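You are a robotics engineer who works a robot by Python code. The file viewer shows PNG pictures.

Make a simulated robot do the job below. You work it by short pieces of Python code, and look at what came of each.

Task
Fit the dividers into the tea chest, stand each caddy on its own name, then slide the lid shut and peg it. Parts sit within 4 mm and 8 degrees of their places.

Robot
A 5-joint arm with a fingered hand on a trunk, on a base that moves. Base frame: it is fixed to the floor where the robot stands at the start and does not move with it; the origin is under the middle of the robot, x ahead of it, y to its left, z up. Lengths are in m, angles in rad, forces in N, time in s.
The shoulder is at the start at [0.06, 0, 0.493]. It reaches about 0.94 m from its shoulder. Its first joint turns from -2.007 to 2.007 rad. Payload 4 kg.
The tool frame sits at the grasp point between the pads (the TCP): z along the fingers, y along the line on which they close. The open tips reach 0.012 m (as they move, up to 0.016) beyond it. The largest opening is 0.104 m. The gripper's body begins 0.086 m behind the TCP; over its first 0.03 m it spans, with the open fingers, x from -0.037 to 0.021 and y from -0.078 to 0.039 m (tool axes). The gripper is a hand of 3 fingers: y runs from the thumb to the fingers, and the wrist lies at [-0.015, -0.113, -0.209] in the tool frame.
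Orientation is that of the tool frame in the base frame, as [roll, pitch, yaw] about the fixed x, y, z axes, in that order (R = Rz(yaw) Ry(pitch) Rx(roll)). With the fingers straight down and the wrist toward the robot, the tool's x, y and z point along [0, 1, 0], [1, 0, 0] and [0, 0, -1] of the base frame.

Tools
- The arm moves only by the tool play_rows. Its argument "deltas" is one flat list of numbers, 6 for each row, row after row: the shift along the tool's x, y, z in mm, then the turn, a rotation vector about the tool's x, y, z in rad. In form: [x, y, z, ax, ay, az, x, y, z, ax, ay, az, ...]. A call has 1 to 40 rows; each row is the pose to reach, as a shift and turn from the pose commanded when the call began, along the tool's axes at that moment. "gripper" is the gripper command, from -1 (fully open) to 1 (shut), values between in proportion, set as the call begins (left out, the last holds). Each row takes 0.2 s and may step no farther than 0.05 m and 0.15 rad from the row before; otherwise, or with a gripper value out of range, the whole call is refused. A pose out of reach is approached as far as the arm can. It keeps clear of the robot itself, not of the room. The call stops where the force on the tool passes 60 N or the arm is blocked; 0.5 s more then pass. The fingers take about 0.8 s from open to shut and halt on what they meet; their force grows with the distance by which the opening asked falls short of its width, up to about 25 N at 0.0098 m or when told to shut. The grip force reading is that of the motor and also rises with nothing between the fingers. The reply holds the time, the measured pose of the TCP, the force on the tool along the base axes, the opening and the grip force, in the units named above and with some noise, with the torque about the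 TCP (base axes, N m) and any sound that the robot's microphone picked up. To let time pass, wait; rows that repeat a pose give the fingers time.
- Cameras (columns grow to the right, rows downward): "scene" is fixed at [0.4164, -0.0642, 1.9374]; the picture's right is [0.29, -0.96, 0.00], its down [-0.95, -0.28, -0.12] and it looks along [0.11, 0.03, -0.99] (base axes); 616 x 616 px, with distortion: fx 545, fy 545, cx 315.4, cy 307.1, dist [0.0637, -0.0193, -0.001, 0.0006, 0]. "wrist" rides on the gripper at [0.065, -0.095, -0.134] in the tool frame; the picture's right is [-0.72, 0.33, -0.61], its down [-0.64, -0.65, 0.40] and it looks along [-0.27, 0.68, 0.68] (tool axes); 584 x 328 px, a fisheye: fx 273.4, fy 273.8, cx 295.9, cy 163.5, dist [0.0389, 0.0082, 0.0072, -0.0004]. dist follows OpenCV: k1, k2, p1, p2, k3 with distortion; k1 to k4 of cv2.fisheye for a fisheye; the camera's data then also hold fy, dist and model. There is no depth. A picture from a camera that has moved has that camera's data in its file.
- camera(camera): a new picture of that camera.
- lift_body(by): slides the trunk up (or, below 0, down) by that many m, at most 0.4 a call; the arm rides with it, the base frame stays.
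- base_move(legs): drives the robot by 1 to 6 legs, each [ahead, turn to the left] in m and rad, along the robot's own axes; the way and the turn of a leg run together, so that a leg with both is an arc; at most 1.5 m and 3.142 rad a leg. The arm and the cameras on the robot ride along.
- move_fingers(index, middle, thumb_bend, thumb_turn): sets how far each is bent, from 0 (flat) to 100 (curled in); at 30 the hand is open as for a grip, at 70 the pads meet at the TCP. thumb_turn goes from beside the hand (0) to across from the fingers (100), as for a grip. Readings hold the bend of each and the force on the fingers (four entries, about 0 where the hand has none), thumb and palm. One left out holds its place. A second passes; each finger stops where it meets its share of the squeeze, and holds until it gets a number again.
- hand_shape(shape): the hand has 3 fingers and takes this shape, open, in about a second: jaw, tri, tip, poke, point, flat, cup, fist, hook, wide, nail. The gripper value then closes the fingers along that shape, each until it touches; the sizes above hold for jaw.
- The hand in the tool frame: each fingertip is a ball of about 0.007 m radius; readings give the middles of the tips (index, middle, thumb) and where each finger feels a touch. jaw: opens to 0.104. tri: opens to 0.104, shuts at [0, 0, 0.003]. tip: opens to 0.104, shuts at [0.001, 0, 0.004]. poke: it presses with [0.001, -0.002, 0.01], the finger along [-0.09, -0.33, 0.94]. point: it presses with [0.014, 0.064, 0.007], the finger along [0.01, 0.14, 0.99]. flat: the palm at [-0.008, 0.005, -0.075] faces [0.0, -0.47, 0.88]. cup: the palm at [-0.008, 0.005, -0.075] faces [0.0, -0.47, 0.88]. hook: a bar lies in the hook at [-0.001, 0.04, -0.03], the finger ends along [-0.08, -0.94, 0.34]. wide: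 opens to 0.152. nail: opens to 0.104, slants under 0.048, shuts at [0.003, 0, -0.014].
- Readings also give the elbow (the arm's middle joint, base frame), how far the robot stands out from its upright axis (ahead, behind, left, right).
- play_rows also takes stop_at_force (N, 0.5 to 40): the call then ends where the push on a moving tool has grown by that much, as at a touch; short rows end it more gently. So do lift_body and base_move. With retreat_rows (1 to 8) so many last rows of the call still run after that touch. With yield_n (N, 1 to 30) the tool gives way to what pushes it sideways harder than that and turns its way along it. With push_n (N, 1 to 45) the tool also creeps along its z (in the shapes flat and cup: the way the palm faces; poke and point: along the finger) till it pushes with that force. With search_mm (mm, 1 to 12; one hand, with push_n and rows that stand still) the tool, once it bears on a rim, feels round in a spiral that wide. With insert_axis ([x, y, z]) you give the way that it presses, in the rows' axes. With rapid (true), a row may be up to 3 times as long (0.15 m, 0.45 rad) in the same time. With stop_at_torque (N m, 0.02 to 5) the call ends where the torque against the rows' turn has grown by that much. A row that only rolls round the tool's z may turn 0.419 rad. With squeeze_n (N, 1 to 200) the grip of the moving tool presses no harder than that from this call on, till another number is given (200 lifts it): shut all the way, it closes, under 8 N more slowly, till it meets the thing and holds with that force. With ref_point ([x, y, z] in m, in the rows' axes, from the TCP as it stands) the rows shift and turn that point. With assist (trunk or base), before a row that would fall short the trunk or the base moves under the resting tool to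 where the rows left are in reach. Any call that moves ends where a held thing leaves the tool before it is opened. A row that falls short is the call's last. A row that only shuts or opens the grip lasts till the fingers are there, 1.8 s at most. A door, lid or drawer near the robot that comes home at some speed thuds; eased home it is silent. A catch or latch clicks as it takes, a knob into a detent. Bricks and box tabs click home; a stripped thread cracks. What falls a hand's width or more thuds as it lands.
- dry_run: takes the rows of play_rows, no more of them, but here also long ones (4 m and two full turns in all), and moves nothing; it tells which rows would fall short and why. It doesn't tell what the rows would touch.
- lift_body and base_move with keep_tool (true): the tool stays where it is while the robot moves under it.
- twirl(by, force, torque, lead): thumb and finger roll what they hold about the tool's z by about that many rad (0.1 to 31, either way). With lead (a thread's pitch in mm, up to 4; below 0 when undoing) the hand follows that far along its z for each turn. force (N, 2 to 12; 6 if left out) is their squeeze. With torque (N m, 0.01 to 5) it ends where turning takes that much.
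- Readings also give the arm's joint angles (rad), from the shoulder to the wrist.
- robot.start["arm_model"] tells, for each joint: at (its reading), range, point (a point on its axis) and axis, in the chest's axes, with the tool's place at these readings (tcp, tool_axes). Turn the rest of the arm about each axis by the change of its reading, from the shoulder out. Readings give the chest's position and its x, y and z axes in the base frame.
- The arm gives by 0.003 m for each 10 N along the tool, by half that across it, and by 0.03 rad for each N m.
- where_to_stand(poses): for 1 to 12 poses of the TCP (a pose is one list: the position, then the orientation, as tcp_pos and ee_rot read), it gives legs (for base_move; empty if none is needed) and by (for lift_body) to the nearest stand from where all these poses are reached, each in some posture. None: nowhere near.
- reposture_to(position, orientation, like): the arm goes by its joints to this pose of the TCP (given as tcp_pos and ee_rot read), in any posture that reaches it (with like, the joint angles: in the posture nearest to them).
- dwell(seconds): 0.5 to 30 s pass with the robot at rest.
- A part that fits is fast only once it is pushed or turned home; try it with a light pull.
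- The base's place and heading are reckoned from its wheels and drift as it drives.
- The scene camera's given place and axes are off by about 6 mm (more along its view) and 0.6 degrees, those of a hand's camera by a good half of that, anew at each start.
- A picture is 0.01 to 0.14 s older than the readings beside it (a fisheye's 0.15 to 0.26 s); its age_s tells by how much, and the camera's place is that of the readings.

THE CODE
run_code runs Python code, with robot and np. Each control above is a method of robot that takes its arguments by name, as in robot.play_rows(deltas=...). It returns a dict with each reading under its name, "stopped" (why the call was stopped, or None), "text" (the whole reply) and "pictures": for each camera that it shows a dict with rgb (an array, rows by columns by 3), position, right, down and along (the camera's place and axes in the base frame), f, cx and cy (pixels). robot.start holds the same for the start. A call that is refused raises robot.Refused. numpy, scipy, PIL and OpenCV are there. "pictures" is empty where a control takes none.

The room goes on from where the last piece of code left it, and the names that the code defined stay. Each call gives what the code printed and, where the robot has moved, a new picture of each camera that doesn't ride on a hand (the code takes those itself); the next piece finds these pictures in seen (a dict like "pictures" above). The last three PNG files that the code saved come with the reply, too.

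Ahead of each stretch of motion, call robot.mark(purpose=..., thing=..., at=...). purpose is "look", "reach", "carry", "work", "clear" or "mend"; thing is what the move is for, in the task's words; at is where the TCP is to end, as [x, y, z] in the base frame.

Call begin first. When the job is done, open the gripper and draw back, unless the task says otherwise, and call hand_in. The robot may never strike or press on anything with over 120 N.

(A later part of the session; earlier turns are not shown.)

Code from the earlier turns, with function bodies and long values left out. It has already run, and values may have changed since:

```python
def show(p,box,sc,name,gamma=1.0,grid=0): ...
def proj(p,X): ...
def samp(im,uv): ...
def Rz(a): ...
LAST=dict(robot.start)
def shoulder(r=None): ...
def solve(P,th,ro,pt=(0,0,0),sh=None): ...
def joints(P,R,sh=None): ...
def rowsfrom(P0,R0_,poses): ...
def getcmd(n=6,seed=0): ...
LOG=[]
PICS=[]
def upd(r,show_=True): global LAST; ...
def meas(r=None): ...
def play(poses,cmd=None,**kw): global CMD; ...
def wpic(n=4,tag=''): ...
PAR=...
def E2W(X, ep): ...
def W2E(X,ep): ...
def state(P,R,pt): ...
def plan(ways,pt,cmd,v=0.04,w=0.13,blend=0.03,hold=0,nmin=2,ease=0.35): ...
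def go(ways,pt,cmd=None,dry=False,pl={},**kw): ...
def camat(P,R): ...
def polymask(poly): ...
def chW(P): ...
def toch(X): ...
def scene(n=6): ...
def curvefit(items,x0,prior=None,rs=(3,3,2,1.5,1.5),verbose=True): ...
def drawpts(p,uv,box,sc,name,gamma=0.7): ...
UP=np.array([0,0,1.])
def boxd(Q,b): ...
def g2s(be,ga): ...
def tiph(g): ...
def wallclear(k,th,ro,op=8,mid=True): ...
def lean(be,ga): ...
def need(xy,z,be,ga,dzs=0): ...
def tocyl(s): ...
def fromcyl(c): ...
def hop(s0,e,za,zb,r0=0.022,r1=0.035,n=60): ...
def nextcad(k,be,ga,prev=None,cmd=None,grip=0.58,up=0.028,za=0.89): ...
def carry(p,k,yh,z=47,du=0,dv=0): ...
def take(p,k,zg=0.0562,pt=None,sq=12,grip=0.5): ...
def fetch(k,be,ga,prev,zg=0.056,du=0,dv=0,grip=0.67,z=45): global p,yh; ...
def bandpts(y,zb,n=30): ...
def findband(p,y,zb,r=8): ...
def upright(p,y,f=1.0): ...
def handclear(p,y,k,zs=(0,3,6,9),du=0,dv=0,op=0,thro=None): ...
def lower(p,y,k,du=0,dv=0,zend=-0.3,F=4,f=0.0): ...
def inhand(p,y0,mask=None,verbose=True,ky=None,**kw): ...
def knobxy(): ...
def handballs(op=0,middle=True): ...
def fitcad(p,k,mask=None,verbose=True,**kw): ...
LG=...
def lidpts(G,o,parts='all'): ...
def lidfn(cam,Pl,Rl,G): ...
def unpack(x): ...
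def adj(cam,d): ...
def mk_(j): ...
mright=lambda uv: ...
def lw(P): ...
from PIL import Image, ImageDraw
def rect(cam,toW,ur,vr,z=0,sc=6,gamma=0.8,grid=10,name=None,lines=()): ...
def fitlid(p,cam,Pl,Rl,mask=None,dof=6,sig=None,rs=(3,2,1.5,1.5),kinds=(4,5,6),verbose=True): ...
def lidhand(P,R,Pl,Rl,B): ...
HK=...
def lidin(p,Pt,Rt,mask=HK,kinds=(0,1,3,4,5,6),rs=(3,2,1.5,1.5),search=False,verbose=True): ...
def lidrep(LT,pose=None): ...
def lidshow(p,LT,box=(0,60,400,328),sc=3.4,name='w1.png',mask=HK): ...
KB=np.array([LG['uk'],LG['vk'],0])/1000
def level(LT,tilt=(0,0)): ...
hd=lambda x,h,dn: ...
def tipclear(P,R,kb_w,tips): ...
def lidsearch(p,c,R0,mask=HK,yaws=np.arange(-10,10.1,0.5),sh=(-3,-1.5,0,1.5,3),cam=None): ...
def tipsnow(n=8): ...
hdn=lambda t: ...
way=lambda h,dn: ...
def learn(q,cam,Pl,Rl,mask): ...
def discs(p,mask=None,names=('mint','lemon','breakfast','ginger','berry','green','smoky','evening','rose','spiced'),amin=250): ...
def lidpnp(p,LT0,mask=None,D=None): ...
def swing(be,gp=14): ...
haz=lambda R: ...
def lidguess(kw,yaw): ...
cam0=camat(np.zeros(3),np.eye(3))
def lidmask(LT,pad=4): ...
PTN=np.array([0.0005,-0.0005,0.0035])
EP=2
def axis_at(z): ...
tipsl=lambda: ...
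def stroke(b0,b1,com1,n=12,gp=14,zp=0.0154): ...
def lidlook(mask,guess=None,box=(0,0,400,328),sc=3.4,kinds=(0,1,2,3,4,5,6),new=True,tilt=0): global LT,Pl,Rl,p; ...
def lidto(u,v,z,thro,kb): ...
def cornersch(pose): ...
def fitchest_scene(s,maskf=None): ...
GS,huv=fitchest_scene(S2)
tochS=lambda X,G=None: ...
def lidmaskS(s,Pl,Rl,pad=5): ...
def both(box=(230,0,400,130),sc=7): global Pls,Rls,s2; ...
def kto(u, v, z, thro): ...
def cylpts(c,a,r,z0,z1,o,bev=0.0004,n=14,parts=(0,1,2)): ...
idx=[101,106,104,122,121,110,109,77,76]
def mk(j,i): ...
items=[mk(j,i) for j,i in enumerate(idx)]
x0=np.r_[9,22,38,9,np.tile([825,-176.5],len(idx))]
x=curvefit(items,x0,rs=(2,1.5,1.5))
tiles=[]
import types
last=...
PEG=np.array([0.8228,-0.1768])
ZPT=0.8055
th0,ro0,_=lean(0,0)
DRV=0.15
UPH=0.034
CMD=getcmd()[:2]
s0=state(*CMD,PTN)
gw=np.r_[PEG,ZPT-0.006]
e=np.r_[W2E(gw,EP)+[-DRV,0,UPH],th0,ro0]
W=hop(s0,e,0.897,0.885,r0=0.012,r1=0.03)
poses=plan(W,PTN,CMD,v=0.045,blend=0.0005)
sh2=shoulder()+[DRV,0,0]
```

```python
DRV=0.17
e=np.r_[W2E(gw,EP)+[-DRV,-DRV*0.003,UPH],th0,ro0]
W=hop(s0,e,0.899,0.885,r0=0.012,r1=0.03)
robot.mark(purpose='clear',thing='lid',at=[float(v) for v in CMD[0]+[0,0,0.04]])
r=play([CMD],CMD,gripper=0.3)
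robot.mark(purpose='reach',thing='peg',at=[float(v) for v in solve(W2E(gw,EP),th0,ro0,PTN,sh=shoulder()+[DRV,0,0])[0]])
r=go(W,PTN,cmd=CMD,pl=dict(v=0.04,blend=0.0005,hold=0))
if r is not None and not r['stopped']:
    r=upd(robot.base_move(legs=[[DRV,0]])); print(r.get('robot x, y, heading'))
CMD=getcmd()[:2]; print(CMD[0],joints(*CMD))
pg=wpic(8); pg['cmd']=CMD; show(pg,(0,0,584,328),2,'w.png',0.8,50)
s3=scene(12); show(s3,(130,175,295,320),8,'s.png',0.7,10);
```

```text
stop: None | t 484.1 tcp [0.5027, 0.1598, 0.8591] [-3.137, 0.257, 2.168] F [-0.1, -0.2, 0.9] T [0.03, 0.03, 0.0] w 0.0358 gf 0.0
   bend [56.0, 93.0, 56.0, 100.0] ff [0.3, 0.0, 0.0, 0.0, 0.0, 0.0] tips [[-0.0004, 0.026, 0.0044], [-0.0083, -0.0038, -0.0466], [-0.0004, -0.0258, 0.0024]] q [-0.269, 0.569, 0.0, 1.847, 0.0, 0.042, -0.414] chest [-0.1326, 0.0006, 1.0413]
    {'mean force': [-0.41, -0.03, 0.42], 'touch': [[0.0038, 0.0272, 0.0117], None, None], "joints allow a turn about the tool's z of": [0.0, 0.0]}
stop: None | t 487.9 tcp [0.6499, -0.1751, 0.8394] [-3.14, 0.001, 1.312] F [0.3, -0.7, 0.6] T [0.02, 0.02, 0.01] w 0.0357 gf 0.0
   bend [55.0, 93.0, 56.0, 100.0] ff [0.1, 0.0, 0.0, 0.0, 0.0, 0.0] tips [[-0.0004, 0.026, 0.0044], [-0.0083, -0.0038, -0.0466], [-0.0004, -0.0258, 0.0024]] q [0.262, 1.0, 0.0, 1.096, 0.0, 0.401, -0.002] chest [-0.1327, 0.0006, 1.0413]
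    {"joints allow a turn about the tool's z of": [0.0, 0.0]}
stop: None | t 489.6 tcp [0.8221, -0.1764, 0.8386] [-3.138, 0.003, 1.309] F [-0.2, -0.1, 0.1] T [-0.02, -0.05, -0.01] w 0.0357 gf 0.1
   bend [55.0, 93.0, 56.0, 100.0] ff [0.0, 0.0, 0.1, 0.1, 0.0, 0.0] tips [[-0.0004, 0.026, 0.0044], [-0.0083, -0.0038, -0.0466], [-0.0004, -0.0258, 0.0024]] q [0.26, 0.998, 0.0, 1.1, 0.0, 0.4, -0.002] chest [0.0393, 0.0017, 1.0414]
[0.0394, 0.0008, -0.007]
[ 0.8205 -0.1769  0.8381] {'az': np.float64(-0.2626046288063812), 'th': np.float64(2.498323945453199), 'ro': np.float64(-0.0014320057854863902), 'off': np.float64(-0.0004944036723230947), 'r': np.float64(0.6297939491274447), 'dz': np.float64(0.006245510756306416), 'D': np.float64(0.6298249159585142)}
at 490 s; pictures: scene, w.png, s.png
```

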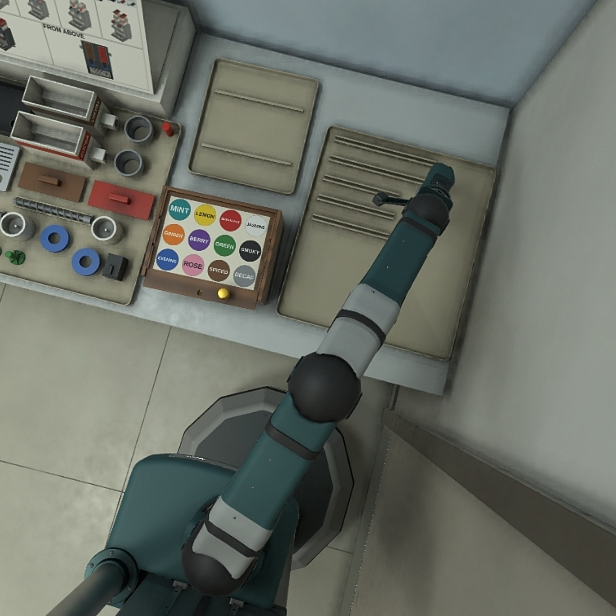

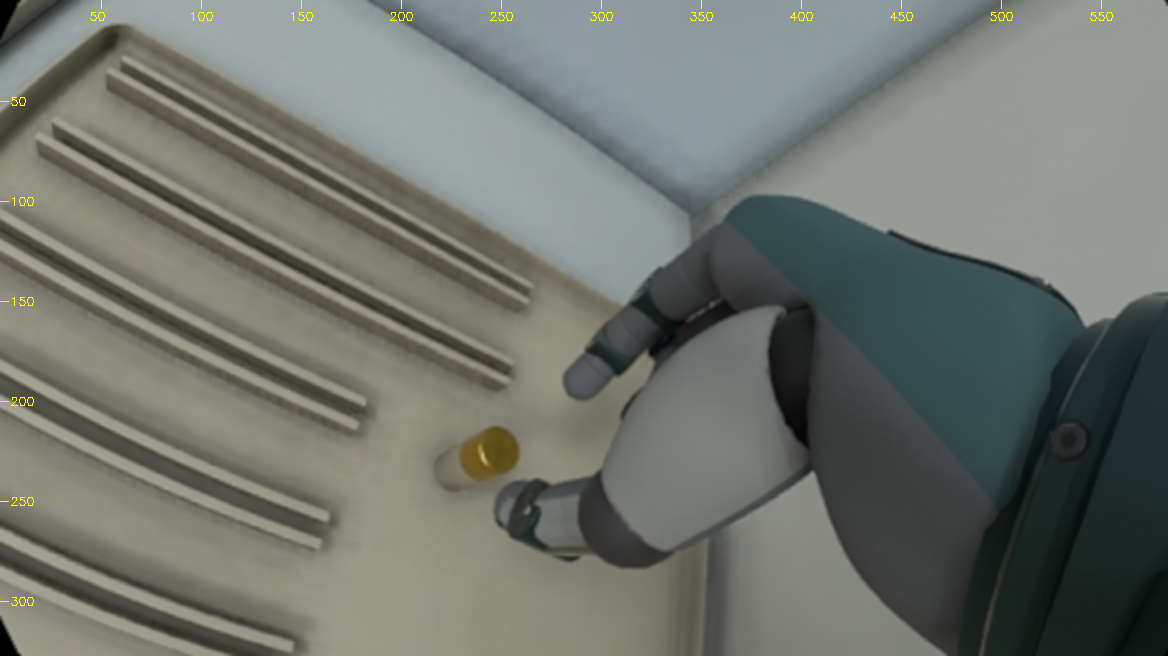

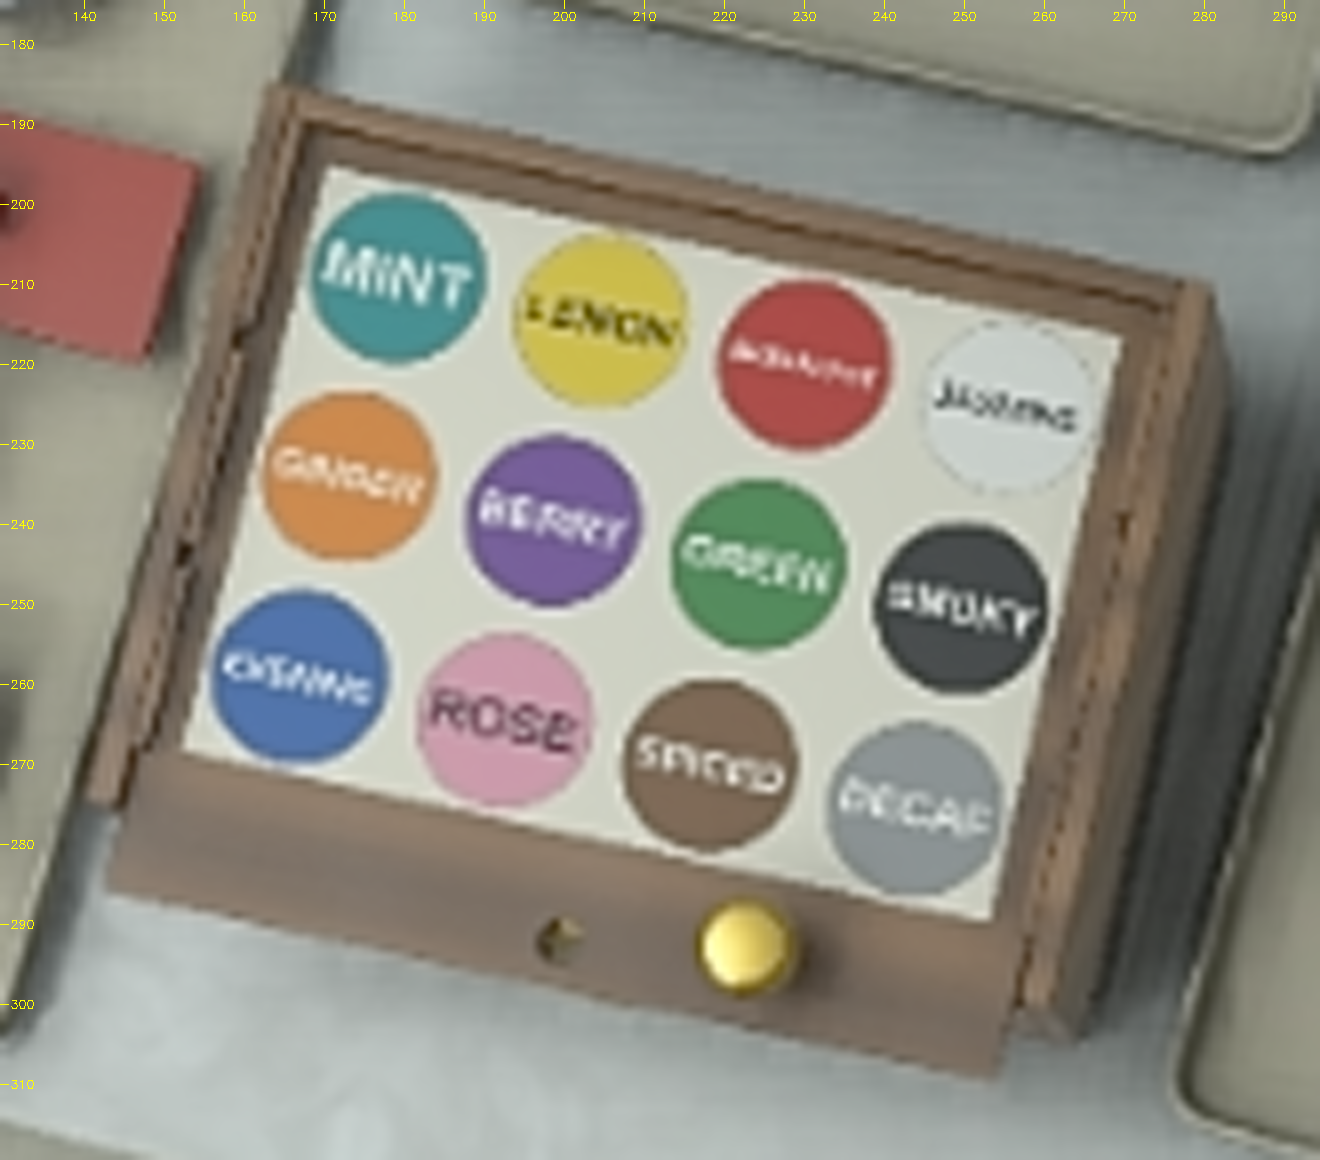

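```python
def fitpeg(q,c0,freez=False,search=6,holder=True,mask=None):
    cam=camat(*q['cmd']); im=q['rgb']
    def fn(x):
        c=np.array([x[0],x[1],x[2] if freez else c0[2]*1000])/1000; X1,T1=cylpts(c,UP,0.00873,-0.0163,0,cam['position'],n=20)
        if holder: X2,T2=cylpts(c,UP,0.00858,-0.0414,-0.0163,cam['position'],bev=0,parts=(1,)); X1=np.r_[X1,X2];T1=np.r_[T1,T2]
        return cam,X1,T1,np.ones(len(X1),bool)
    x0=c0[:3 if freez else 2]*1000
    def score(a,b):
        x=x0.copy(); x[0]+=a; x[1]+=b; cam,X,T,ok=fn(x); uv=proj(cam,X); t=proj(cam,X+0.0003*T)-uv; t/=np.linalg.norm(t,axis=1,keepdims=True); nr=np.c_[-t[:,1],t[:,0]]
        if mask is not None: ok=ok&~mask(uv)
        return np.minimum(np.linalg.norm(samp(im,uv+nr)-samp(im,uv-nr),axis=1),30)[ok].sum()
    a,b=max(((a,b) for a in range(-search,search+1) for b in range(-search,search+1)),key=lambda ab:score(*ab)); x0[0]+=a; x0[1]+=b
    x=curvefit([(im,mask,fn)],x0,rs=(2,1.5,1.5)); c=np.r_[x[:2],x[2] if freez else c0[2]*1000]/1000
    print('peg top',np.round(c*1000,1),'in tool',np.round((c-q['cmd'][0])@q['cmd'][1]*1000,1)); return c,proj(cam,fn(x)[1])
c0=np.r_[W2E(gw,EP)[:2],0.8064]
cz,_=fitpeg(pg,c0,freez=True); cp_,uv=fitpeg(pg,c0); drawpts(pg,uv,(195,170,315,280),9,'w.png')
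print(CMD[0],meas()[0])
def lid3(s,z=75.3,mask=None):
    Rl0=Rz(GS[3]); Pl0=GS[:3]+[0,0,z/1000]
    pose=lambda d:(Pl0+np.r_[d[:2],0]/1000@Rl0.T,Rz(d[2]/1000)@Rl0)
    def fn(d):
        X,T,K,ok=lidfn(s,*pose(d),LG); return s,X,T,ok&np.isin(K,(0,5,6))
    d=curvefit([(s['rgb'],mask,fn)],np.zeros(3),rs=(2,1.5,1.2)); print('lid in chest mm',np.round(d[:2],2),'deg',round(np.degrees(d[2]/1000),2)); return pose(d)
PLS=lid3(s3)
```

```text
curvefit n [64] med 0.08
peg top [ 821.9 -171.5  805.8] in tool [ 5.5  0.1 32.3]
curvefit n [64] med 0.1
peg top [ 821.7 -171.3  806.4] in tool [ 5.7 -0.2 31.7]
[ 0.8205 -0.1769  0.8381] [ 0.8221 -0.1764  0.8386]
curvefit n [289] med 0.13
lid in chest mm [0.72 1.16] deg 0.04
at 490 s; pictures: w.png
```

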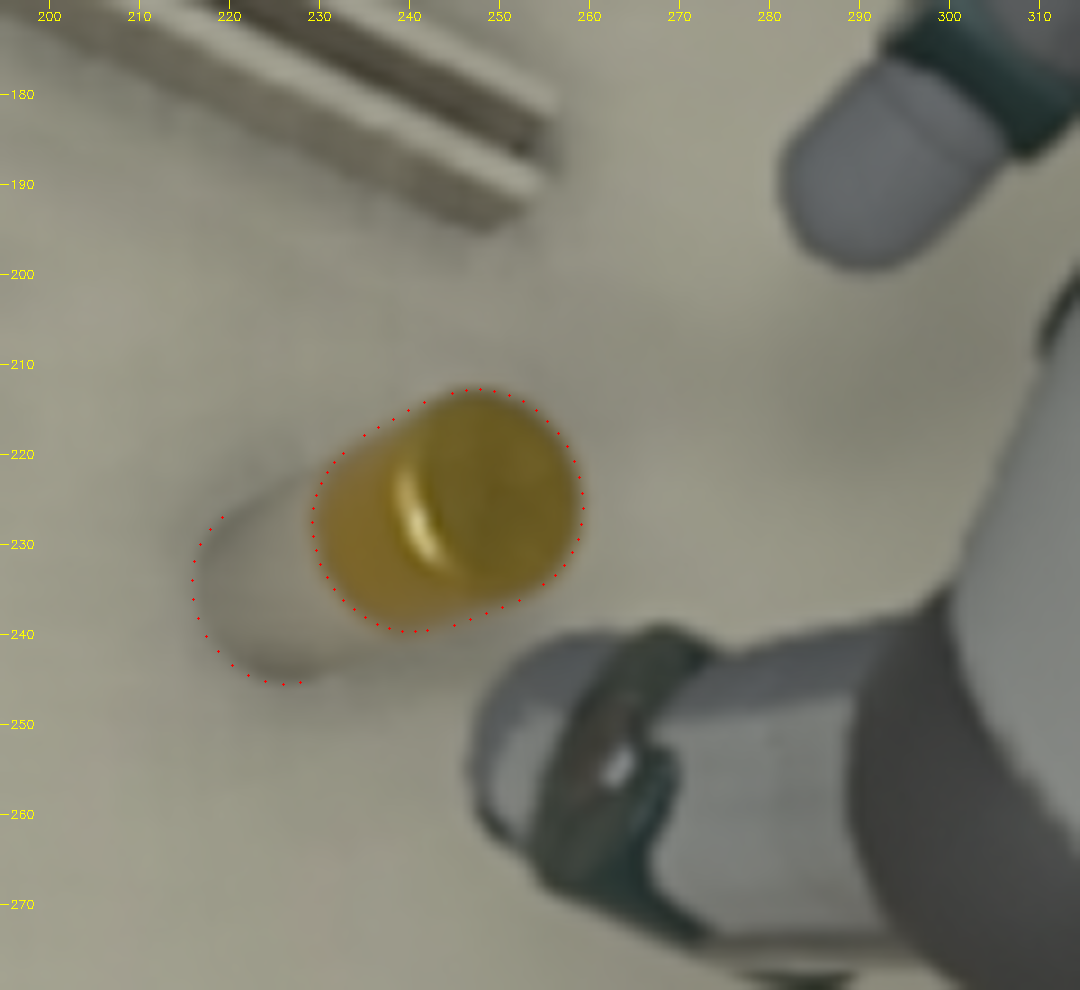

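```python
cp_=(cp_+cz)/2
g=np.r_[cp_[:2],cp_[2]-0.0062,th0,ro0]
robot.mark(purpose='reach',thing='peg',at=[float(v) for v in solve(g[:3],th0,ro0,PTN)[0]])
r=go([g+[0,0,0.018,0,0],g],PTN,cmd=CMD,pl=dict(v=0.011,blend=0.006,hold=2),gripper=0.4)
pg2=wpic(8); pg2['cmd']=CMD
TH=polymask([(244,235),(262,226),(300,226),(310,200),(400,150),(400,328),(244,328)])
cz,_=fitpeg(pg2,cp_,freez=True,search=3,mask=TH); c2,uv=fitpeg(pg2,cp_,search=3,mask=TH); drawpts(pg2,uv,(215,160,335,270),9,'w.png')
```

```text
stop: None | t 491.1 tcp [0.822, -0.1724, 0.8035] [-3.138, -0.001, 1.312] F [1.0, -0.9, -0.2] T [0.05, 0.0, 0.01] w 0.0326 gf 0.1
   bend [58.0, 93.0, 57.0, 100.0] ff [0.1, 0.0, 0.0, 0.0, 0.1, 0.0] tips [[-0.0002, 0.0235, 0.0039], [-0.0095, -0.0038, -0.0474], [0.0001, -0.0232, 0.0035]] q [0.253, 1.058, 0.0, 1.094, 0.0, 0.346, 0.003] chest [0.0389, 0.0018, 1.0414]
    {'mean force': [0.32, 0.12, -0.22], "joints allow a turn about the tool's z of": [0.0, 0.0]}
curvefit n [41] med 0.11
peg top [ 822.7 -172.8  805.6] in tool [-0.6  0.7 -2.2]
curvefit n [41] med 0.13
peg top [ 822.4 -172.5  806.1] in tool [-0.4  0.4 -2.7]
at 491 s; pictures: scene, w.png
```

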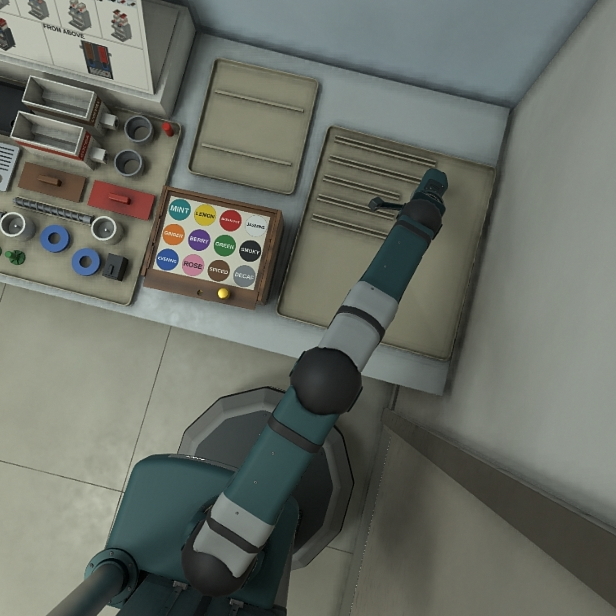

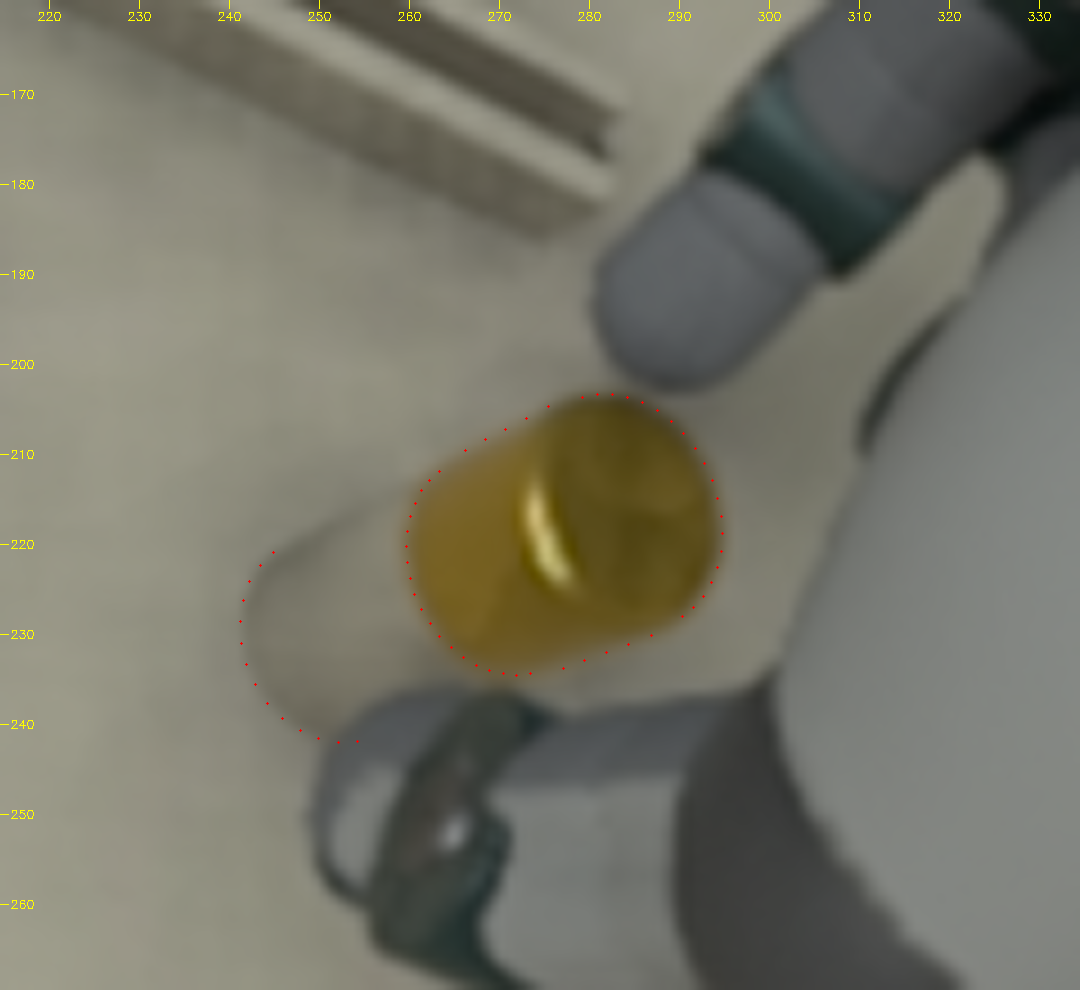

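```python
c2=(c2+cz)/2
g=np.r_[c2[:2]+[-0.0002,0.0001],c2[2]-0.0060,th0,ro0]
P_,R_,_=solve(g[:3],th0,ro0,PTN)
r=play([(P_,R_)],CMD,gripper=1,squeeze_n=12)
pg3=wpic(8); pg3['cmd']=CMD
TH=polymask([(250,228),(262,219),(300,219),(310,200),(400,150),(400,328),(250,328)])
cz,uv=fitpeg(pg3,c2,freez=True,search=2,mask=TH); drawpts(pg3,uv,(215,160,335,270),9,'w.png')
```

```text
stop: None | t 491.7 tcp [0.8214, -0.1725, 0.8043] [-3.138, -0.001, 1.311] F [0.8, 0.3, -0.1] T [0.02, -0.01, 0.01] w 0.0226 gf 0.0
   bend [61.0, 93.0, 61.0, 100.0] ff [0.0, 0.0, 0.0, 0.1, 0.1, 0.1] tips [[0.0004, 0.0172, 0.0045], [-0.0095, -0.0038, -0.0474], [0.0007, -0.0184, 0.003]] q [0.255, 1.058, 0.0, 1.091, 0.0, 0.349, 0.002] chest [0.0388, 0.0018, 1.0414]
    {"joints allow a turn about the tool's z of": [0.0, 0.0]}
curvefit n [37] med 0.17
peg top [ 822.3 -172.9  805.8] in tool [ 0.1 -0.4 -2.4]
at 492 s; pictures: scene, w.png
```

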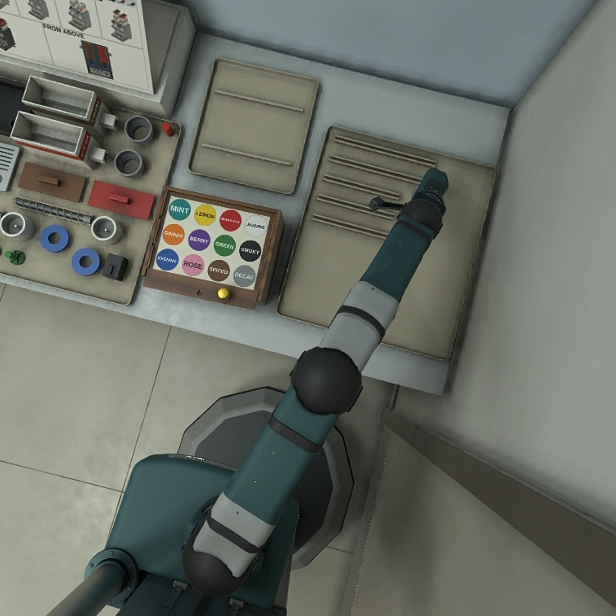

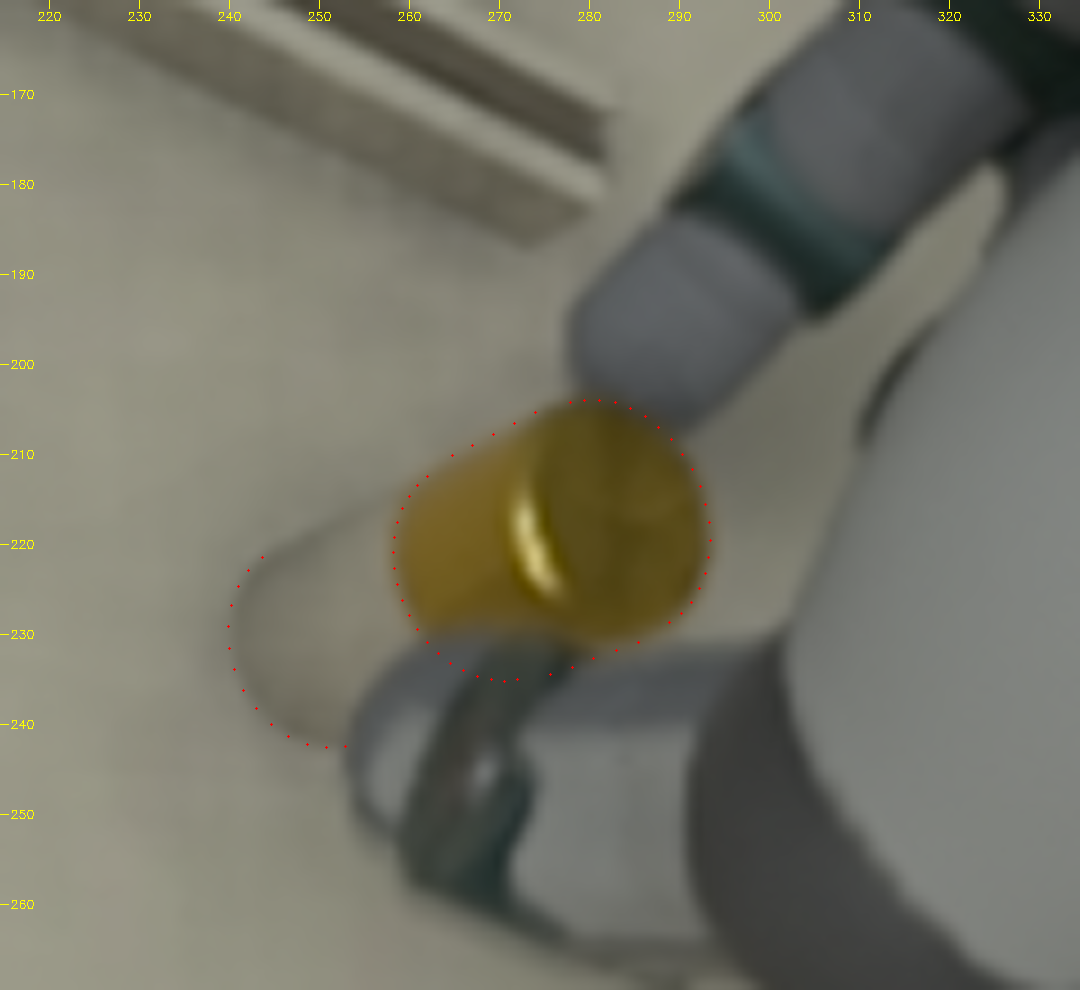

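```python
r=play([CMD],CMD,gripper=1,squeeze_n=12)
if r['finger_force']<8: r=play([CMD,CMD],CMD)
if r['finger_force']>8:
    robot.mark(purpose='carry',thing='peg',at=[float(v) for v in solve(W2E(chW([(-105,0,85.5)])[0],EP),th0,ro0,PTN)[0]])
    s0=state(*CMD,PTN)
    r=go([s0+[0,0,0.036,0,0]],PTN,cmd=CMD,pl=dict(v=0.008,hold=1))
pg4=wpic(12); pg4['cmd']=CMD; show(pg4,(215,160,335,270),9,'w.png',0.7,10);
```

```text
stop: None | t 492.6 tcp [0.8216, -0.1726, 0.804] [-3.138, -0.001, 1.311] F [0.6, 1.1, -0.6] T [0.0, -0.02, 0.01] w 0.014 gf 11.8
   bend [66.0, 95.0, 64.0, 100.0] ff [10.7, 0.1, 0.1, 0.0, 11.0, 0.0] tips [[0.0007, 0.0122, 0.0042], [-0.0091, -0.0032, -0.0506], [-0.0002, -0.0152, 0.0033]] q [0.255, 1.059, 0.0, 1.089, 0.0, 0.349, 0.002] chest [0.0388, 0.0018, 1.0414]
    {'mean force': [0.51, -0.15, 0.05], 'touch': [[-0.0003, 0.0079, 0.0042], None, [0.0003, -0.0096, 0.0028]], "joints allow a turn about the tool's z of": [0.0, 0.0]}
stop: None | t 494.3 tcp [0.8225, -0.1748, 0.8397] [-3.14, -0.001, 1.311] F [0.1, 1.2, -0.5] T [0.02, 0.04, 0.02] w 0.0131 gf 11.8
   bend [65.0, 100.0, 64.0, 100.0] ff [10.6, 0.1, 0.0, 0.0, 10.8, 0.1] tips [[0.0016, 0.012, 0.004], [-0.0086, -0.0032, -0.0578], [0.0004, -0.0136, 0.003]] q [0.255, 1.004, 0.0, 1.086, 0.0, 0.408, 0.003] chest [0.0388, 0.0018, 1.0414]
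    {'touch': [[0.0013, 0.0083, 0.0039], None, [-0.0001, -0.0089, 0.0026]], "joints allow a turn about the tool's z of": [0.0, 0.0]}
at 494 s; pictures: scene, w.png
```

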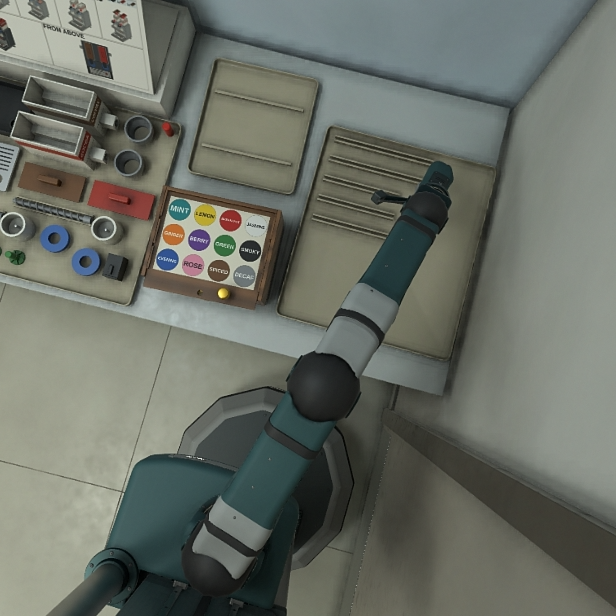

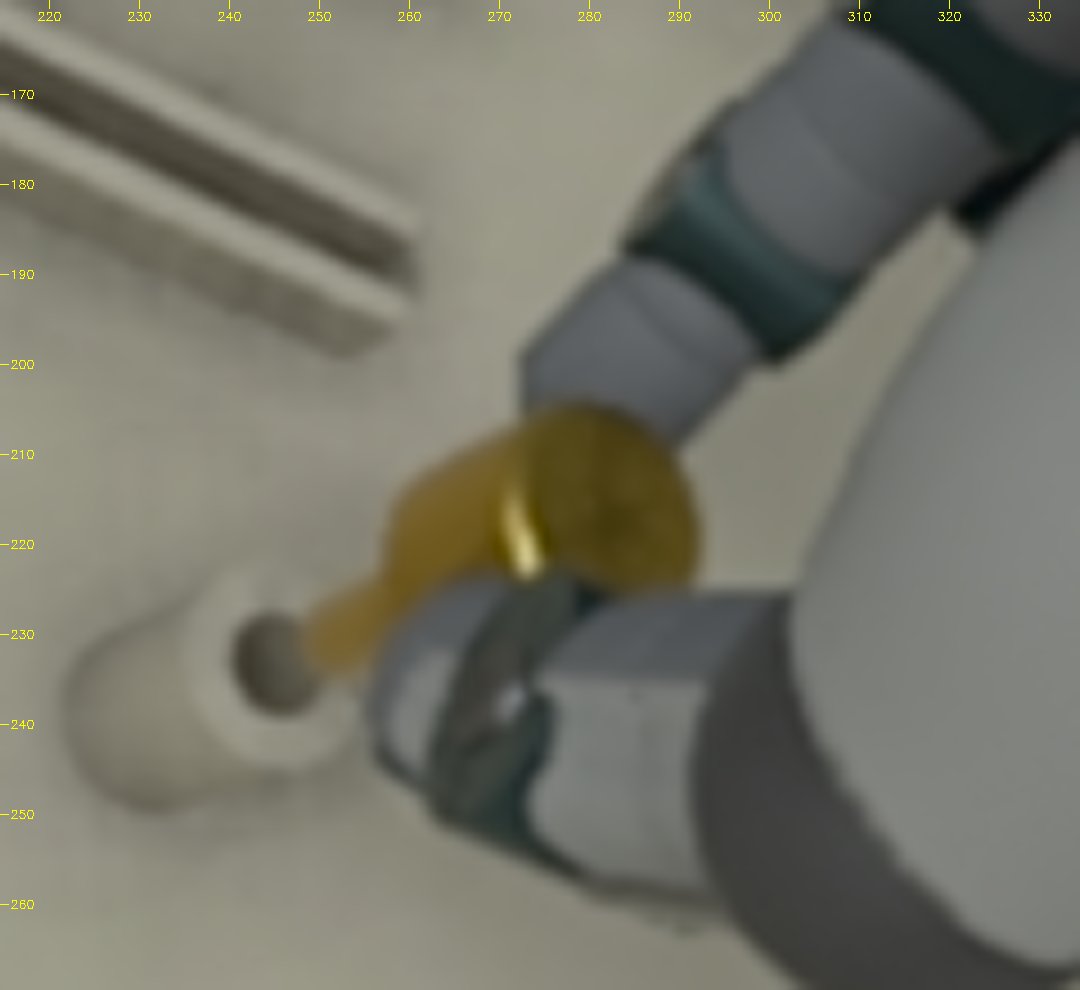

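```python
THK=polymask([(254,238),(256,229),(261,223),(268,221),(300,221),(310,200),(400,150),(400,328),(250,328)])
def pegpose(y): 
    a=np.array([-np.sin(y[3]/1000),-np.sin(y[4]/1000),-1.]); a/=np.linalg.norm(a); return y[:3]/1000,a   # top centre, axis pointing up (tool frame)
def pegin(q,y0,mask=THK,sd=(1.5,1.5,0.3,30,30,1,4),hide=None,verbose=True):
    o=cam0['position']
    def fn(y):
        c,a=pegpose(y); X1,T1=cylpts(c,a,0.00873,-0.0163,0,o,n=22); X2,T2=cylpts(c,a,y[5]/1000,-0.0163-y[6]/1000,-0.0163-0.008,o,bev=0.0006,n=10,parts=(1,2))
        X=np.r_[X1,X2]; ok=np.ones(len(X),bool)
        if hide is not None: ok&=~hide(X)
        return cam0,X,np.r_[T1,T2],ok
    y=curvefit([(q['rgb'],mask,fn)],y0,prior=lambda y:0.6*(y-y0)/np.array(sd),rs=(2,1.5,1.5))
    c,a=pegpose(y); tip=c-a*(0.0163+y[6]/1000)
    if verbose: print('top',np.round(y[:3],2),'tilt deg',np.round(np.degrees(y[3:5]/1000),2),'shank r,l',np.round(y[5:],2),'tip',np.round(tip*1000,2))
    _,X,_,ok=fn(y); uv=proj(cam0,X[ok]); return y,uv[~mask(uv)]
yp,uv=pegin(pg4,np.array([0.7,-0.8,-2.4,0,0,3.8,20.]))
drawpts(pg4,uv,(235,190,305,250),16,'w.png');
```

```text
curvefit n [47] med 0.13
top [ 0.67 -0.84 -2.44] tilt deg [ 0.46 -2.14] shank r,l [ 3.38 22.  ] tip [ 0.97 -2.28 35.83]
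at 494 s; pictures: w.png
```

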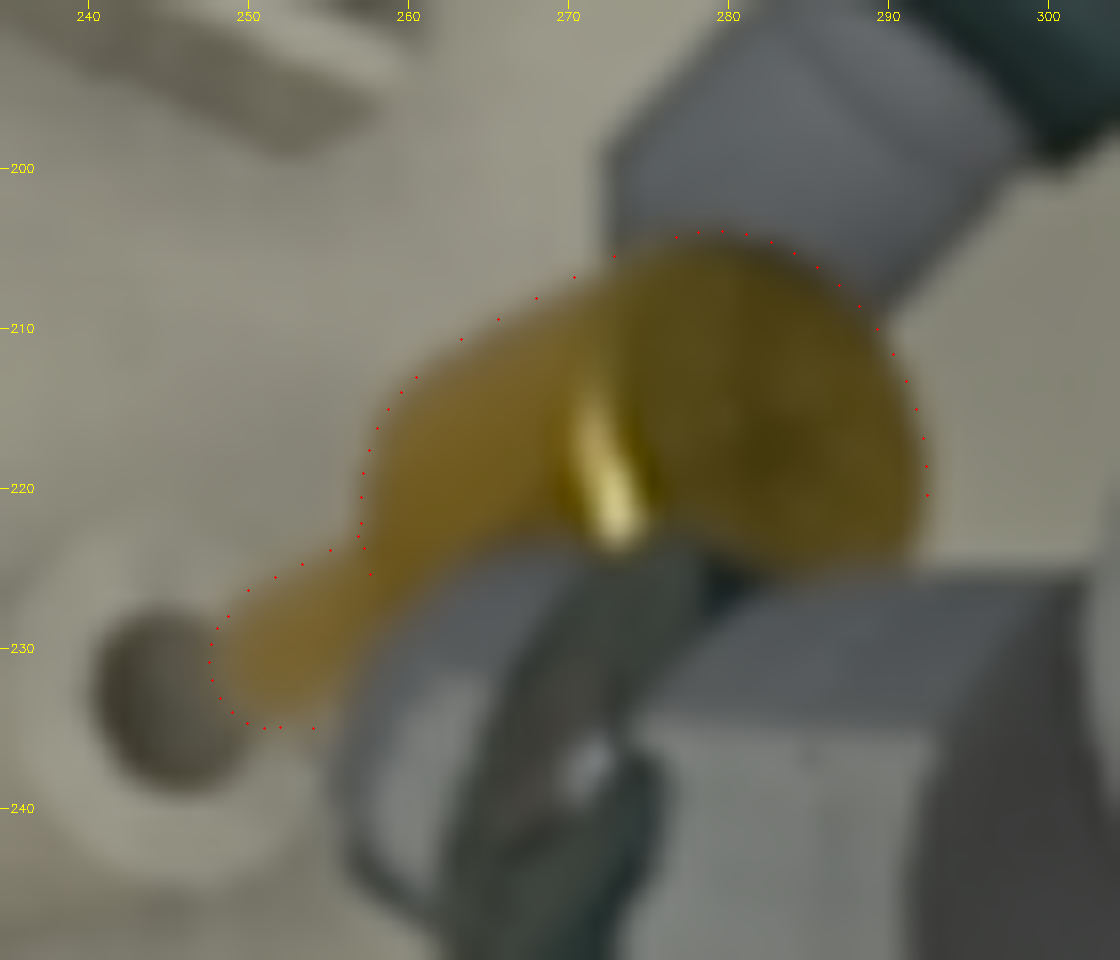

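```python
def pegtip(y): c,a=pegpose(y); return c-a*(0.0163+y[6]/1000)
def pegthro(y,f=1.0):
    c,a=pegpose(y); g=np.array([0,0,1.])*(1-f)-a*f; g/=np.linalg.norm(g); return g2s(-np.arcsin(g[0]),-np.arctan2(g[1],g[2]))[:2]
ptip=pegtip(yp); thp=pegthro(yp,0.8); print(thp)
HOLE=PLS[0]+PLS[1]@np.array([LG['uh'],LG['vh'],0])/1000; print(HOLE)
e=np.r_[HOLE+[-0.0015,0.002,0.011],thp]; s0=state(*CMD,ptip)
W=hop(s0,e,0.882,0.886,r0=0.04,r1=0.012)
poses=plan(W,ptip,CMD,v=0.04,blend=0.0005,hold=2)
for q in poses: print(np.round(toch(q[0]+q[1]@ptip)[0]),end=' ')
print(robot.dry_run(deltas=rowsfrom(*CMD,poses))['text'])
```

```text
(np.float64(2.4658609493904877), np.float64(-0.010152179763100124))
[0.4963 0.2049 0.8455]
[ 191. -399.   46.] [ 191. -399.   62.] [ 191. -398.   82.] [ 187. -382.  101.] [ 180. -357.  109.] [ 172. -327.  112.] [ 161. -294.  113.] [ 147. -261.  113.] [ 131. -227.  113.] [ 111. -193.  113.] [  90. -160.  114.] [  66. -130.  114.] [  41. -101.  114.] [ 15. -76. 115.] [-11. -54. 115.] [-36. -35. 115.] [-60. -20. 115.] [-81.  -8. 116.] [-100.    1.  113.] [-105.    3.   98.] [-105.    3.   86.] [-105.    3.   86.] [-105.    3.   86.] every row is in reach
fingertips at the last pose, as now bent (base frame): [[0.507, 0.213, 0.889], [0.496, 0.196, 0.951], [0.484, 0.2, 0.889]]
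at 494 s; pictures: scene
```

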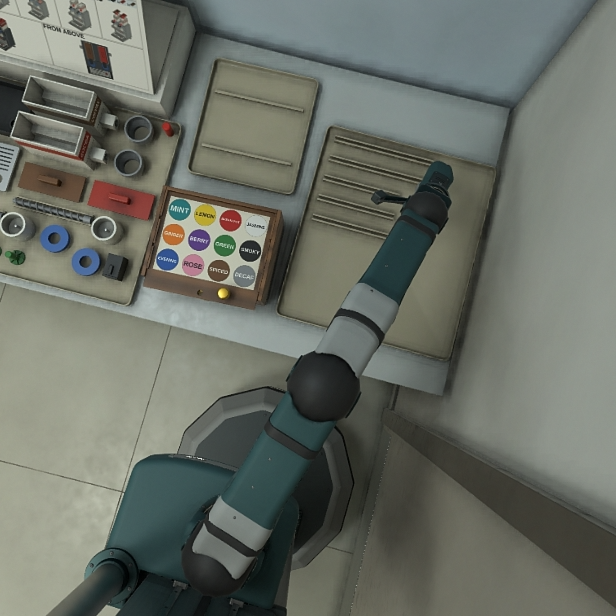

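```python
W=hop(s0,e,0.874,0.875,r0=0.04,r1=0.012)
r=go(W,ptip,cmd=CMD,pl=dict(v=0.04,blend=0.0005,hold=2))
ph=wpic(12); ph['cmd']=CMD
yp2,uv=pegin(ph,yp,sd=(1,1,0.3,30,30,0.3,1))
def lidtool(q,guess,mask):
    LTq=lidin(q,*guess,mask=mask,kinds=(0,4,5,6),rs=(4,3,2,1.5,1.5)); return LTq
P_,R_=CMD; guess=(R_.T@(PLS[0]+[-0.0015,0.002,0]-P_),R_.T@PLS[1])
PEGM=polymask([(246,224),(257,210),(275,200),(296,205),(296,240),(246,240)])
HP_=lambda uv:HK(uv)|PEGM(uv)
G0=lidsearch(ph,guess[0]+guess[1]@KB,guess[1],mask=HP_)
LTh=lidtool(ph,G0,HP_)
def pegrep(LTq,y):
    c,a=pegpose(y); tip=(pegtip(y)-LTq[0])@LTq[1]*1000-[LG['uh'],LG['vh'],0]; al=a@LTq[1]; print('tip vs hole (u,v,z)',np.round(tip,2),'axis lean deg',np.round(np.degrees(al[:2]),2)); return tip,al
pegrep(LTh,yp2); Pl,Rl=CMD[0]+CMD[1]@LTh[0],CMD[1]@LTh[1]; print('hole in cmd frame',Pl+Rl@np.array([LG['uh'],LG['vh'],0])/1000,np.degrees(Rl[2,:2]))
X,T,K,ok=lidfn(cam0,*LTh,LG); uvl=proj(cam0,X[ok&np.isin(K,(0,4,5,6,7,8,9))])
drawpts(ph,np.r_[uvl[~HP_(uvl)],uv],(100,60,400,328),4.5,'w1.png'); drawpts(ph,np.r_[uvl[~HP_(uvl)],uv],(225,190,305,260),14,'w.png');
```

```text
stop: None | t 499.2 tcp [0.4965, 0.2065, 0.8926] [3.109, 0.006, 2.022] F [0.5, 0.0, -0.8] T [0.02, -0.02, 0.01] w 0.0132 gf 12.3
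   bend [65.0, 100.0, 64.0, 100.0] ff [10.7, 0.0, 0.0, 0.0, 10.6, 0.0] tips [[0.0016, 0.012, 0.004], [-0.0088, -0.0025, -0.0588], [0.002, -0.0135, 0.0028]] q [-0.447, 0.176, 0.0, 2.363, 0.0, -0.075, -0.01] chest [0.039, 0.0021, 1.0412]
    {'mean force': [-0.18, 0.43, -0.83], 'touch': [[0.001, 0.0079, 0.0039], None, [0.0004, -0.0095, 0.0031]], "joints allow a turn about the tool's z of": [0.0, 0.0]}
curvefit n [49] med 0.15
top [ 0.96 -0.61 -2.46] tilt deg [ 1.31 -2.68] shank r,l [ 3.24 22.25] tip [ 1.84 -2.41 36.04]
search (np.float64(0.5), -1.5, 0)
curvefit n [138] med 0.16
lid d [-1.6  0.1 -0.8] [0.07 0.28 0.51]
tip vs hole (u,v,z) [0.89 1.38 9.64] axis lean deg [ 1.07 -0.27]
hole in cmd frame [0.4935 0.2062 0.8467] [-0.1686  0.2558]
at 499 s; pictures: scene, w1.png, w.png
```

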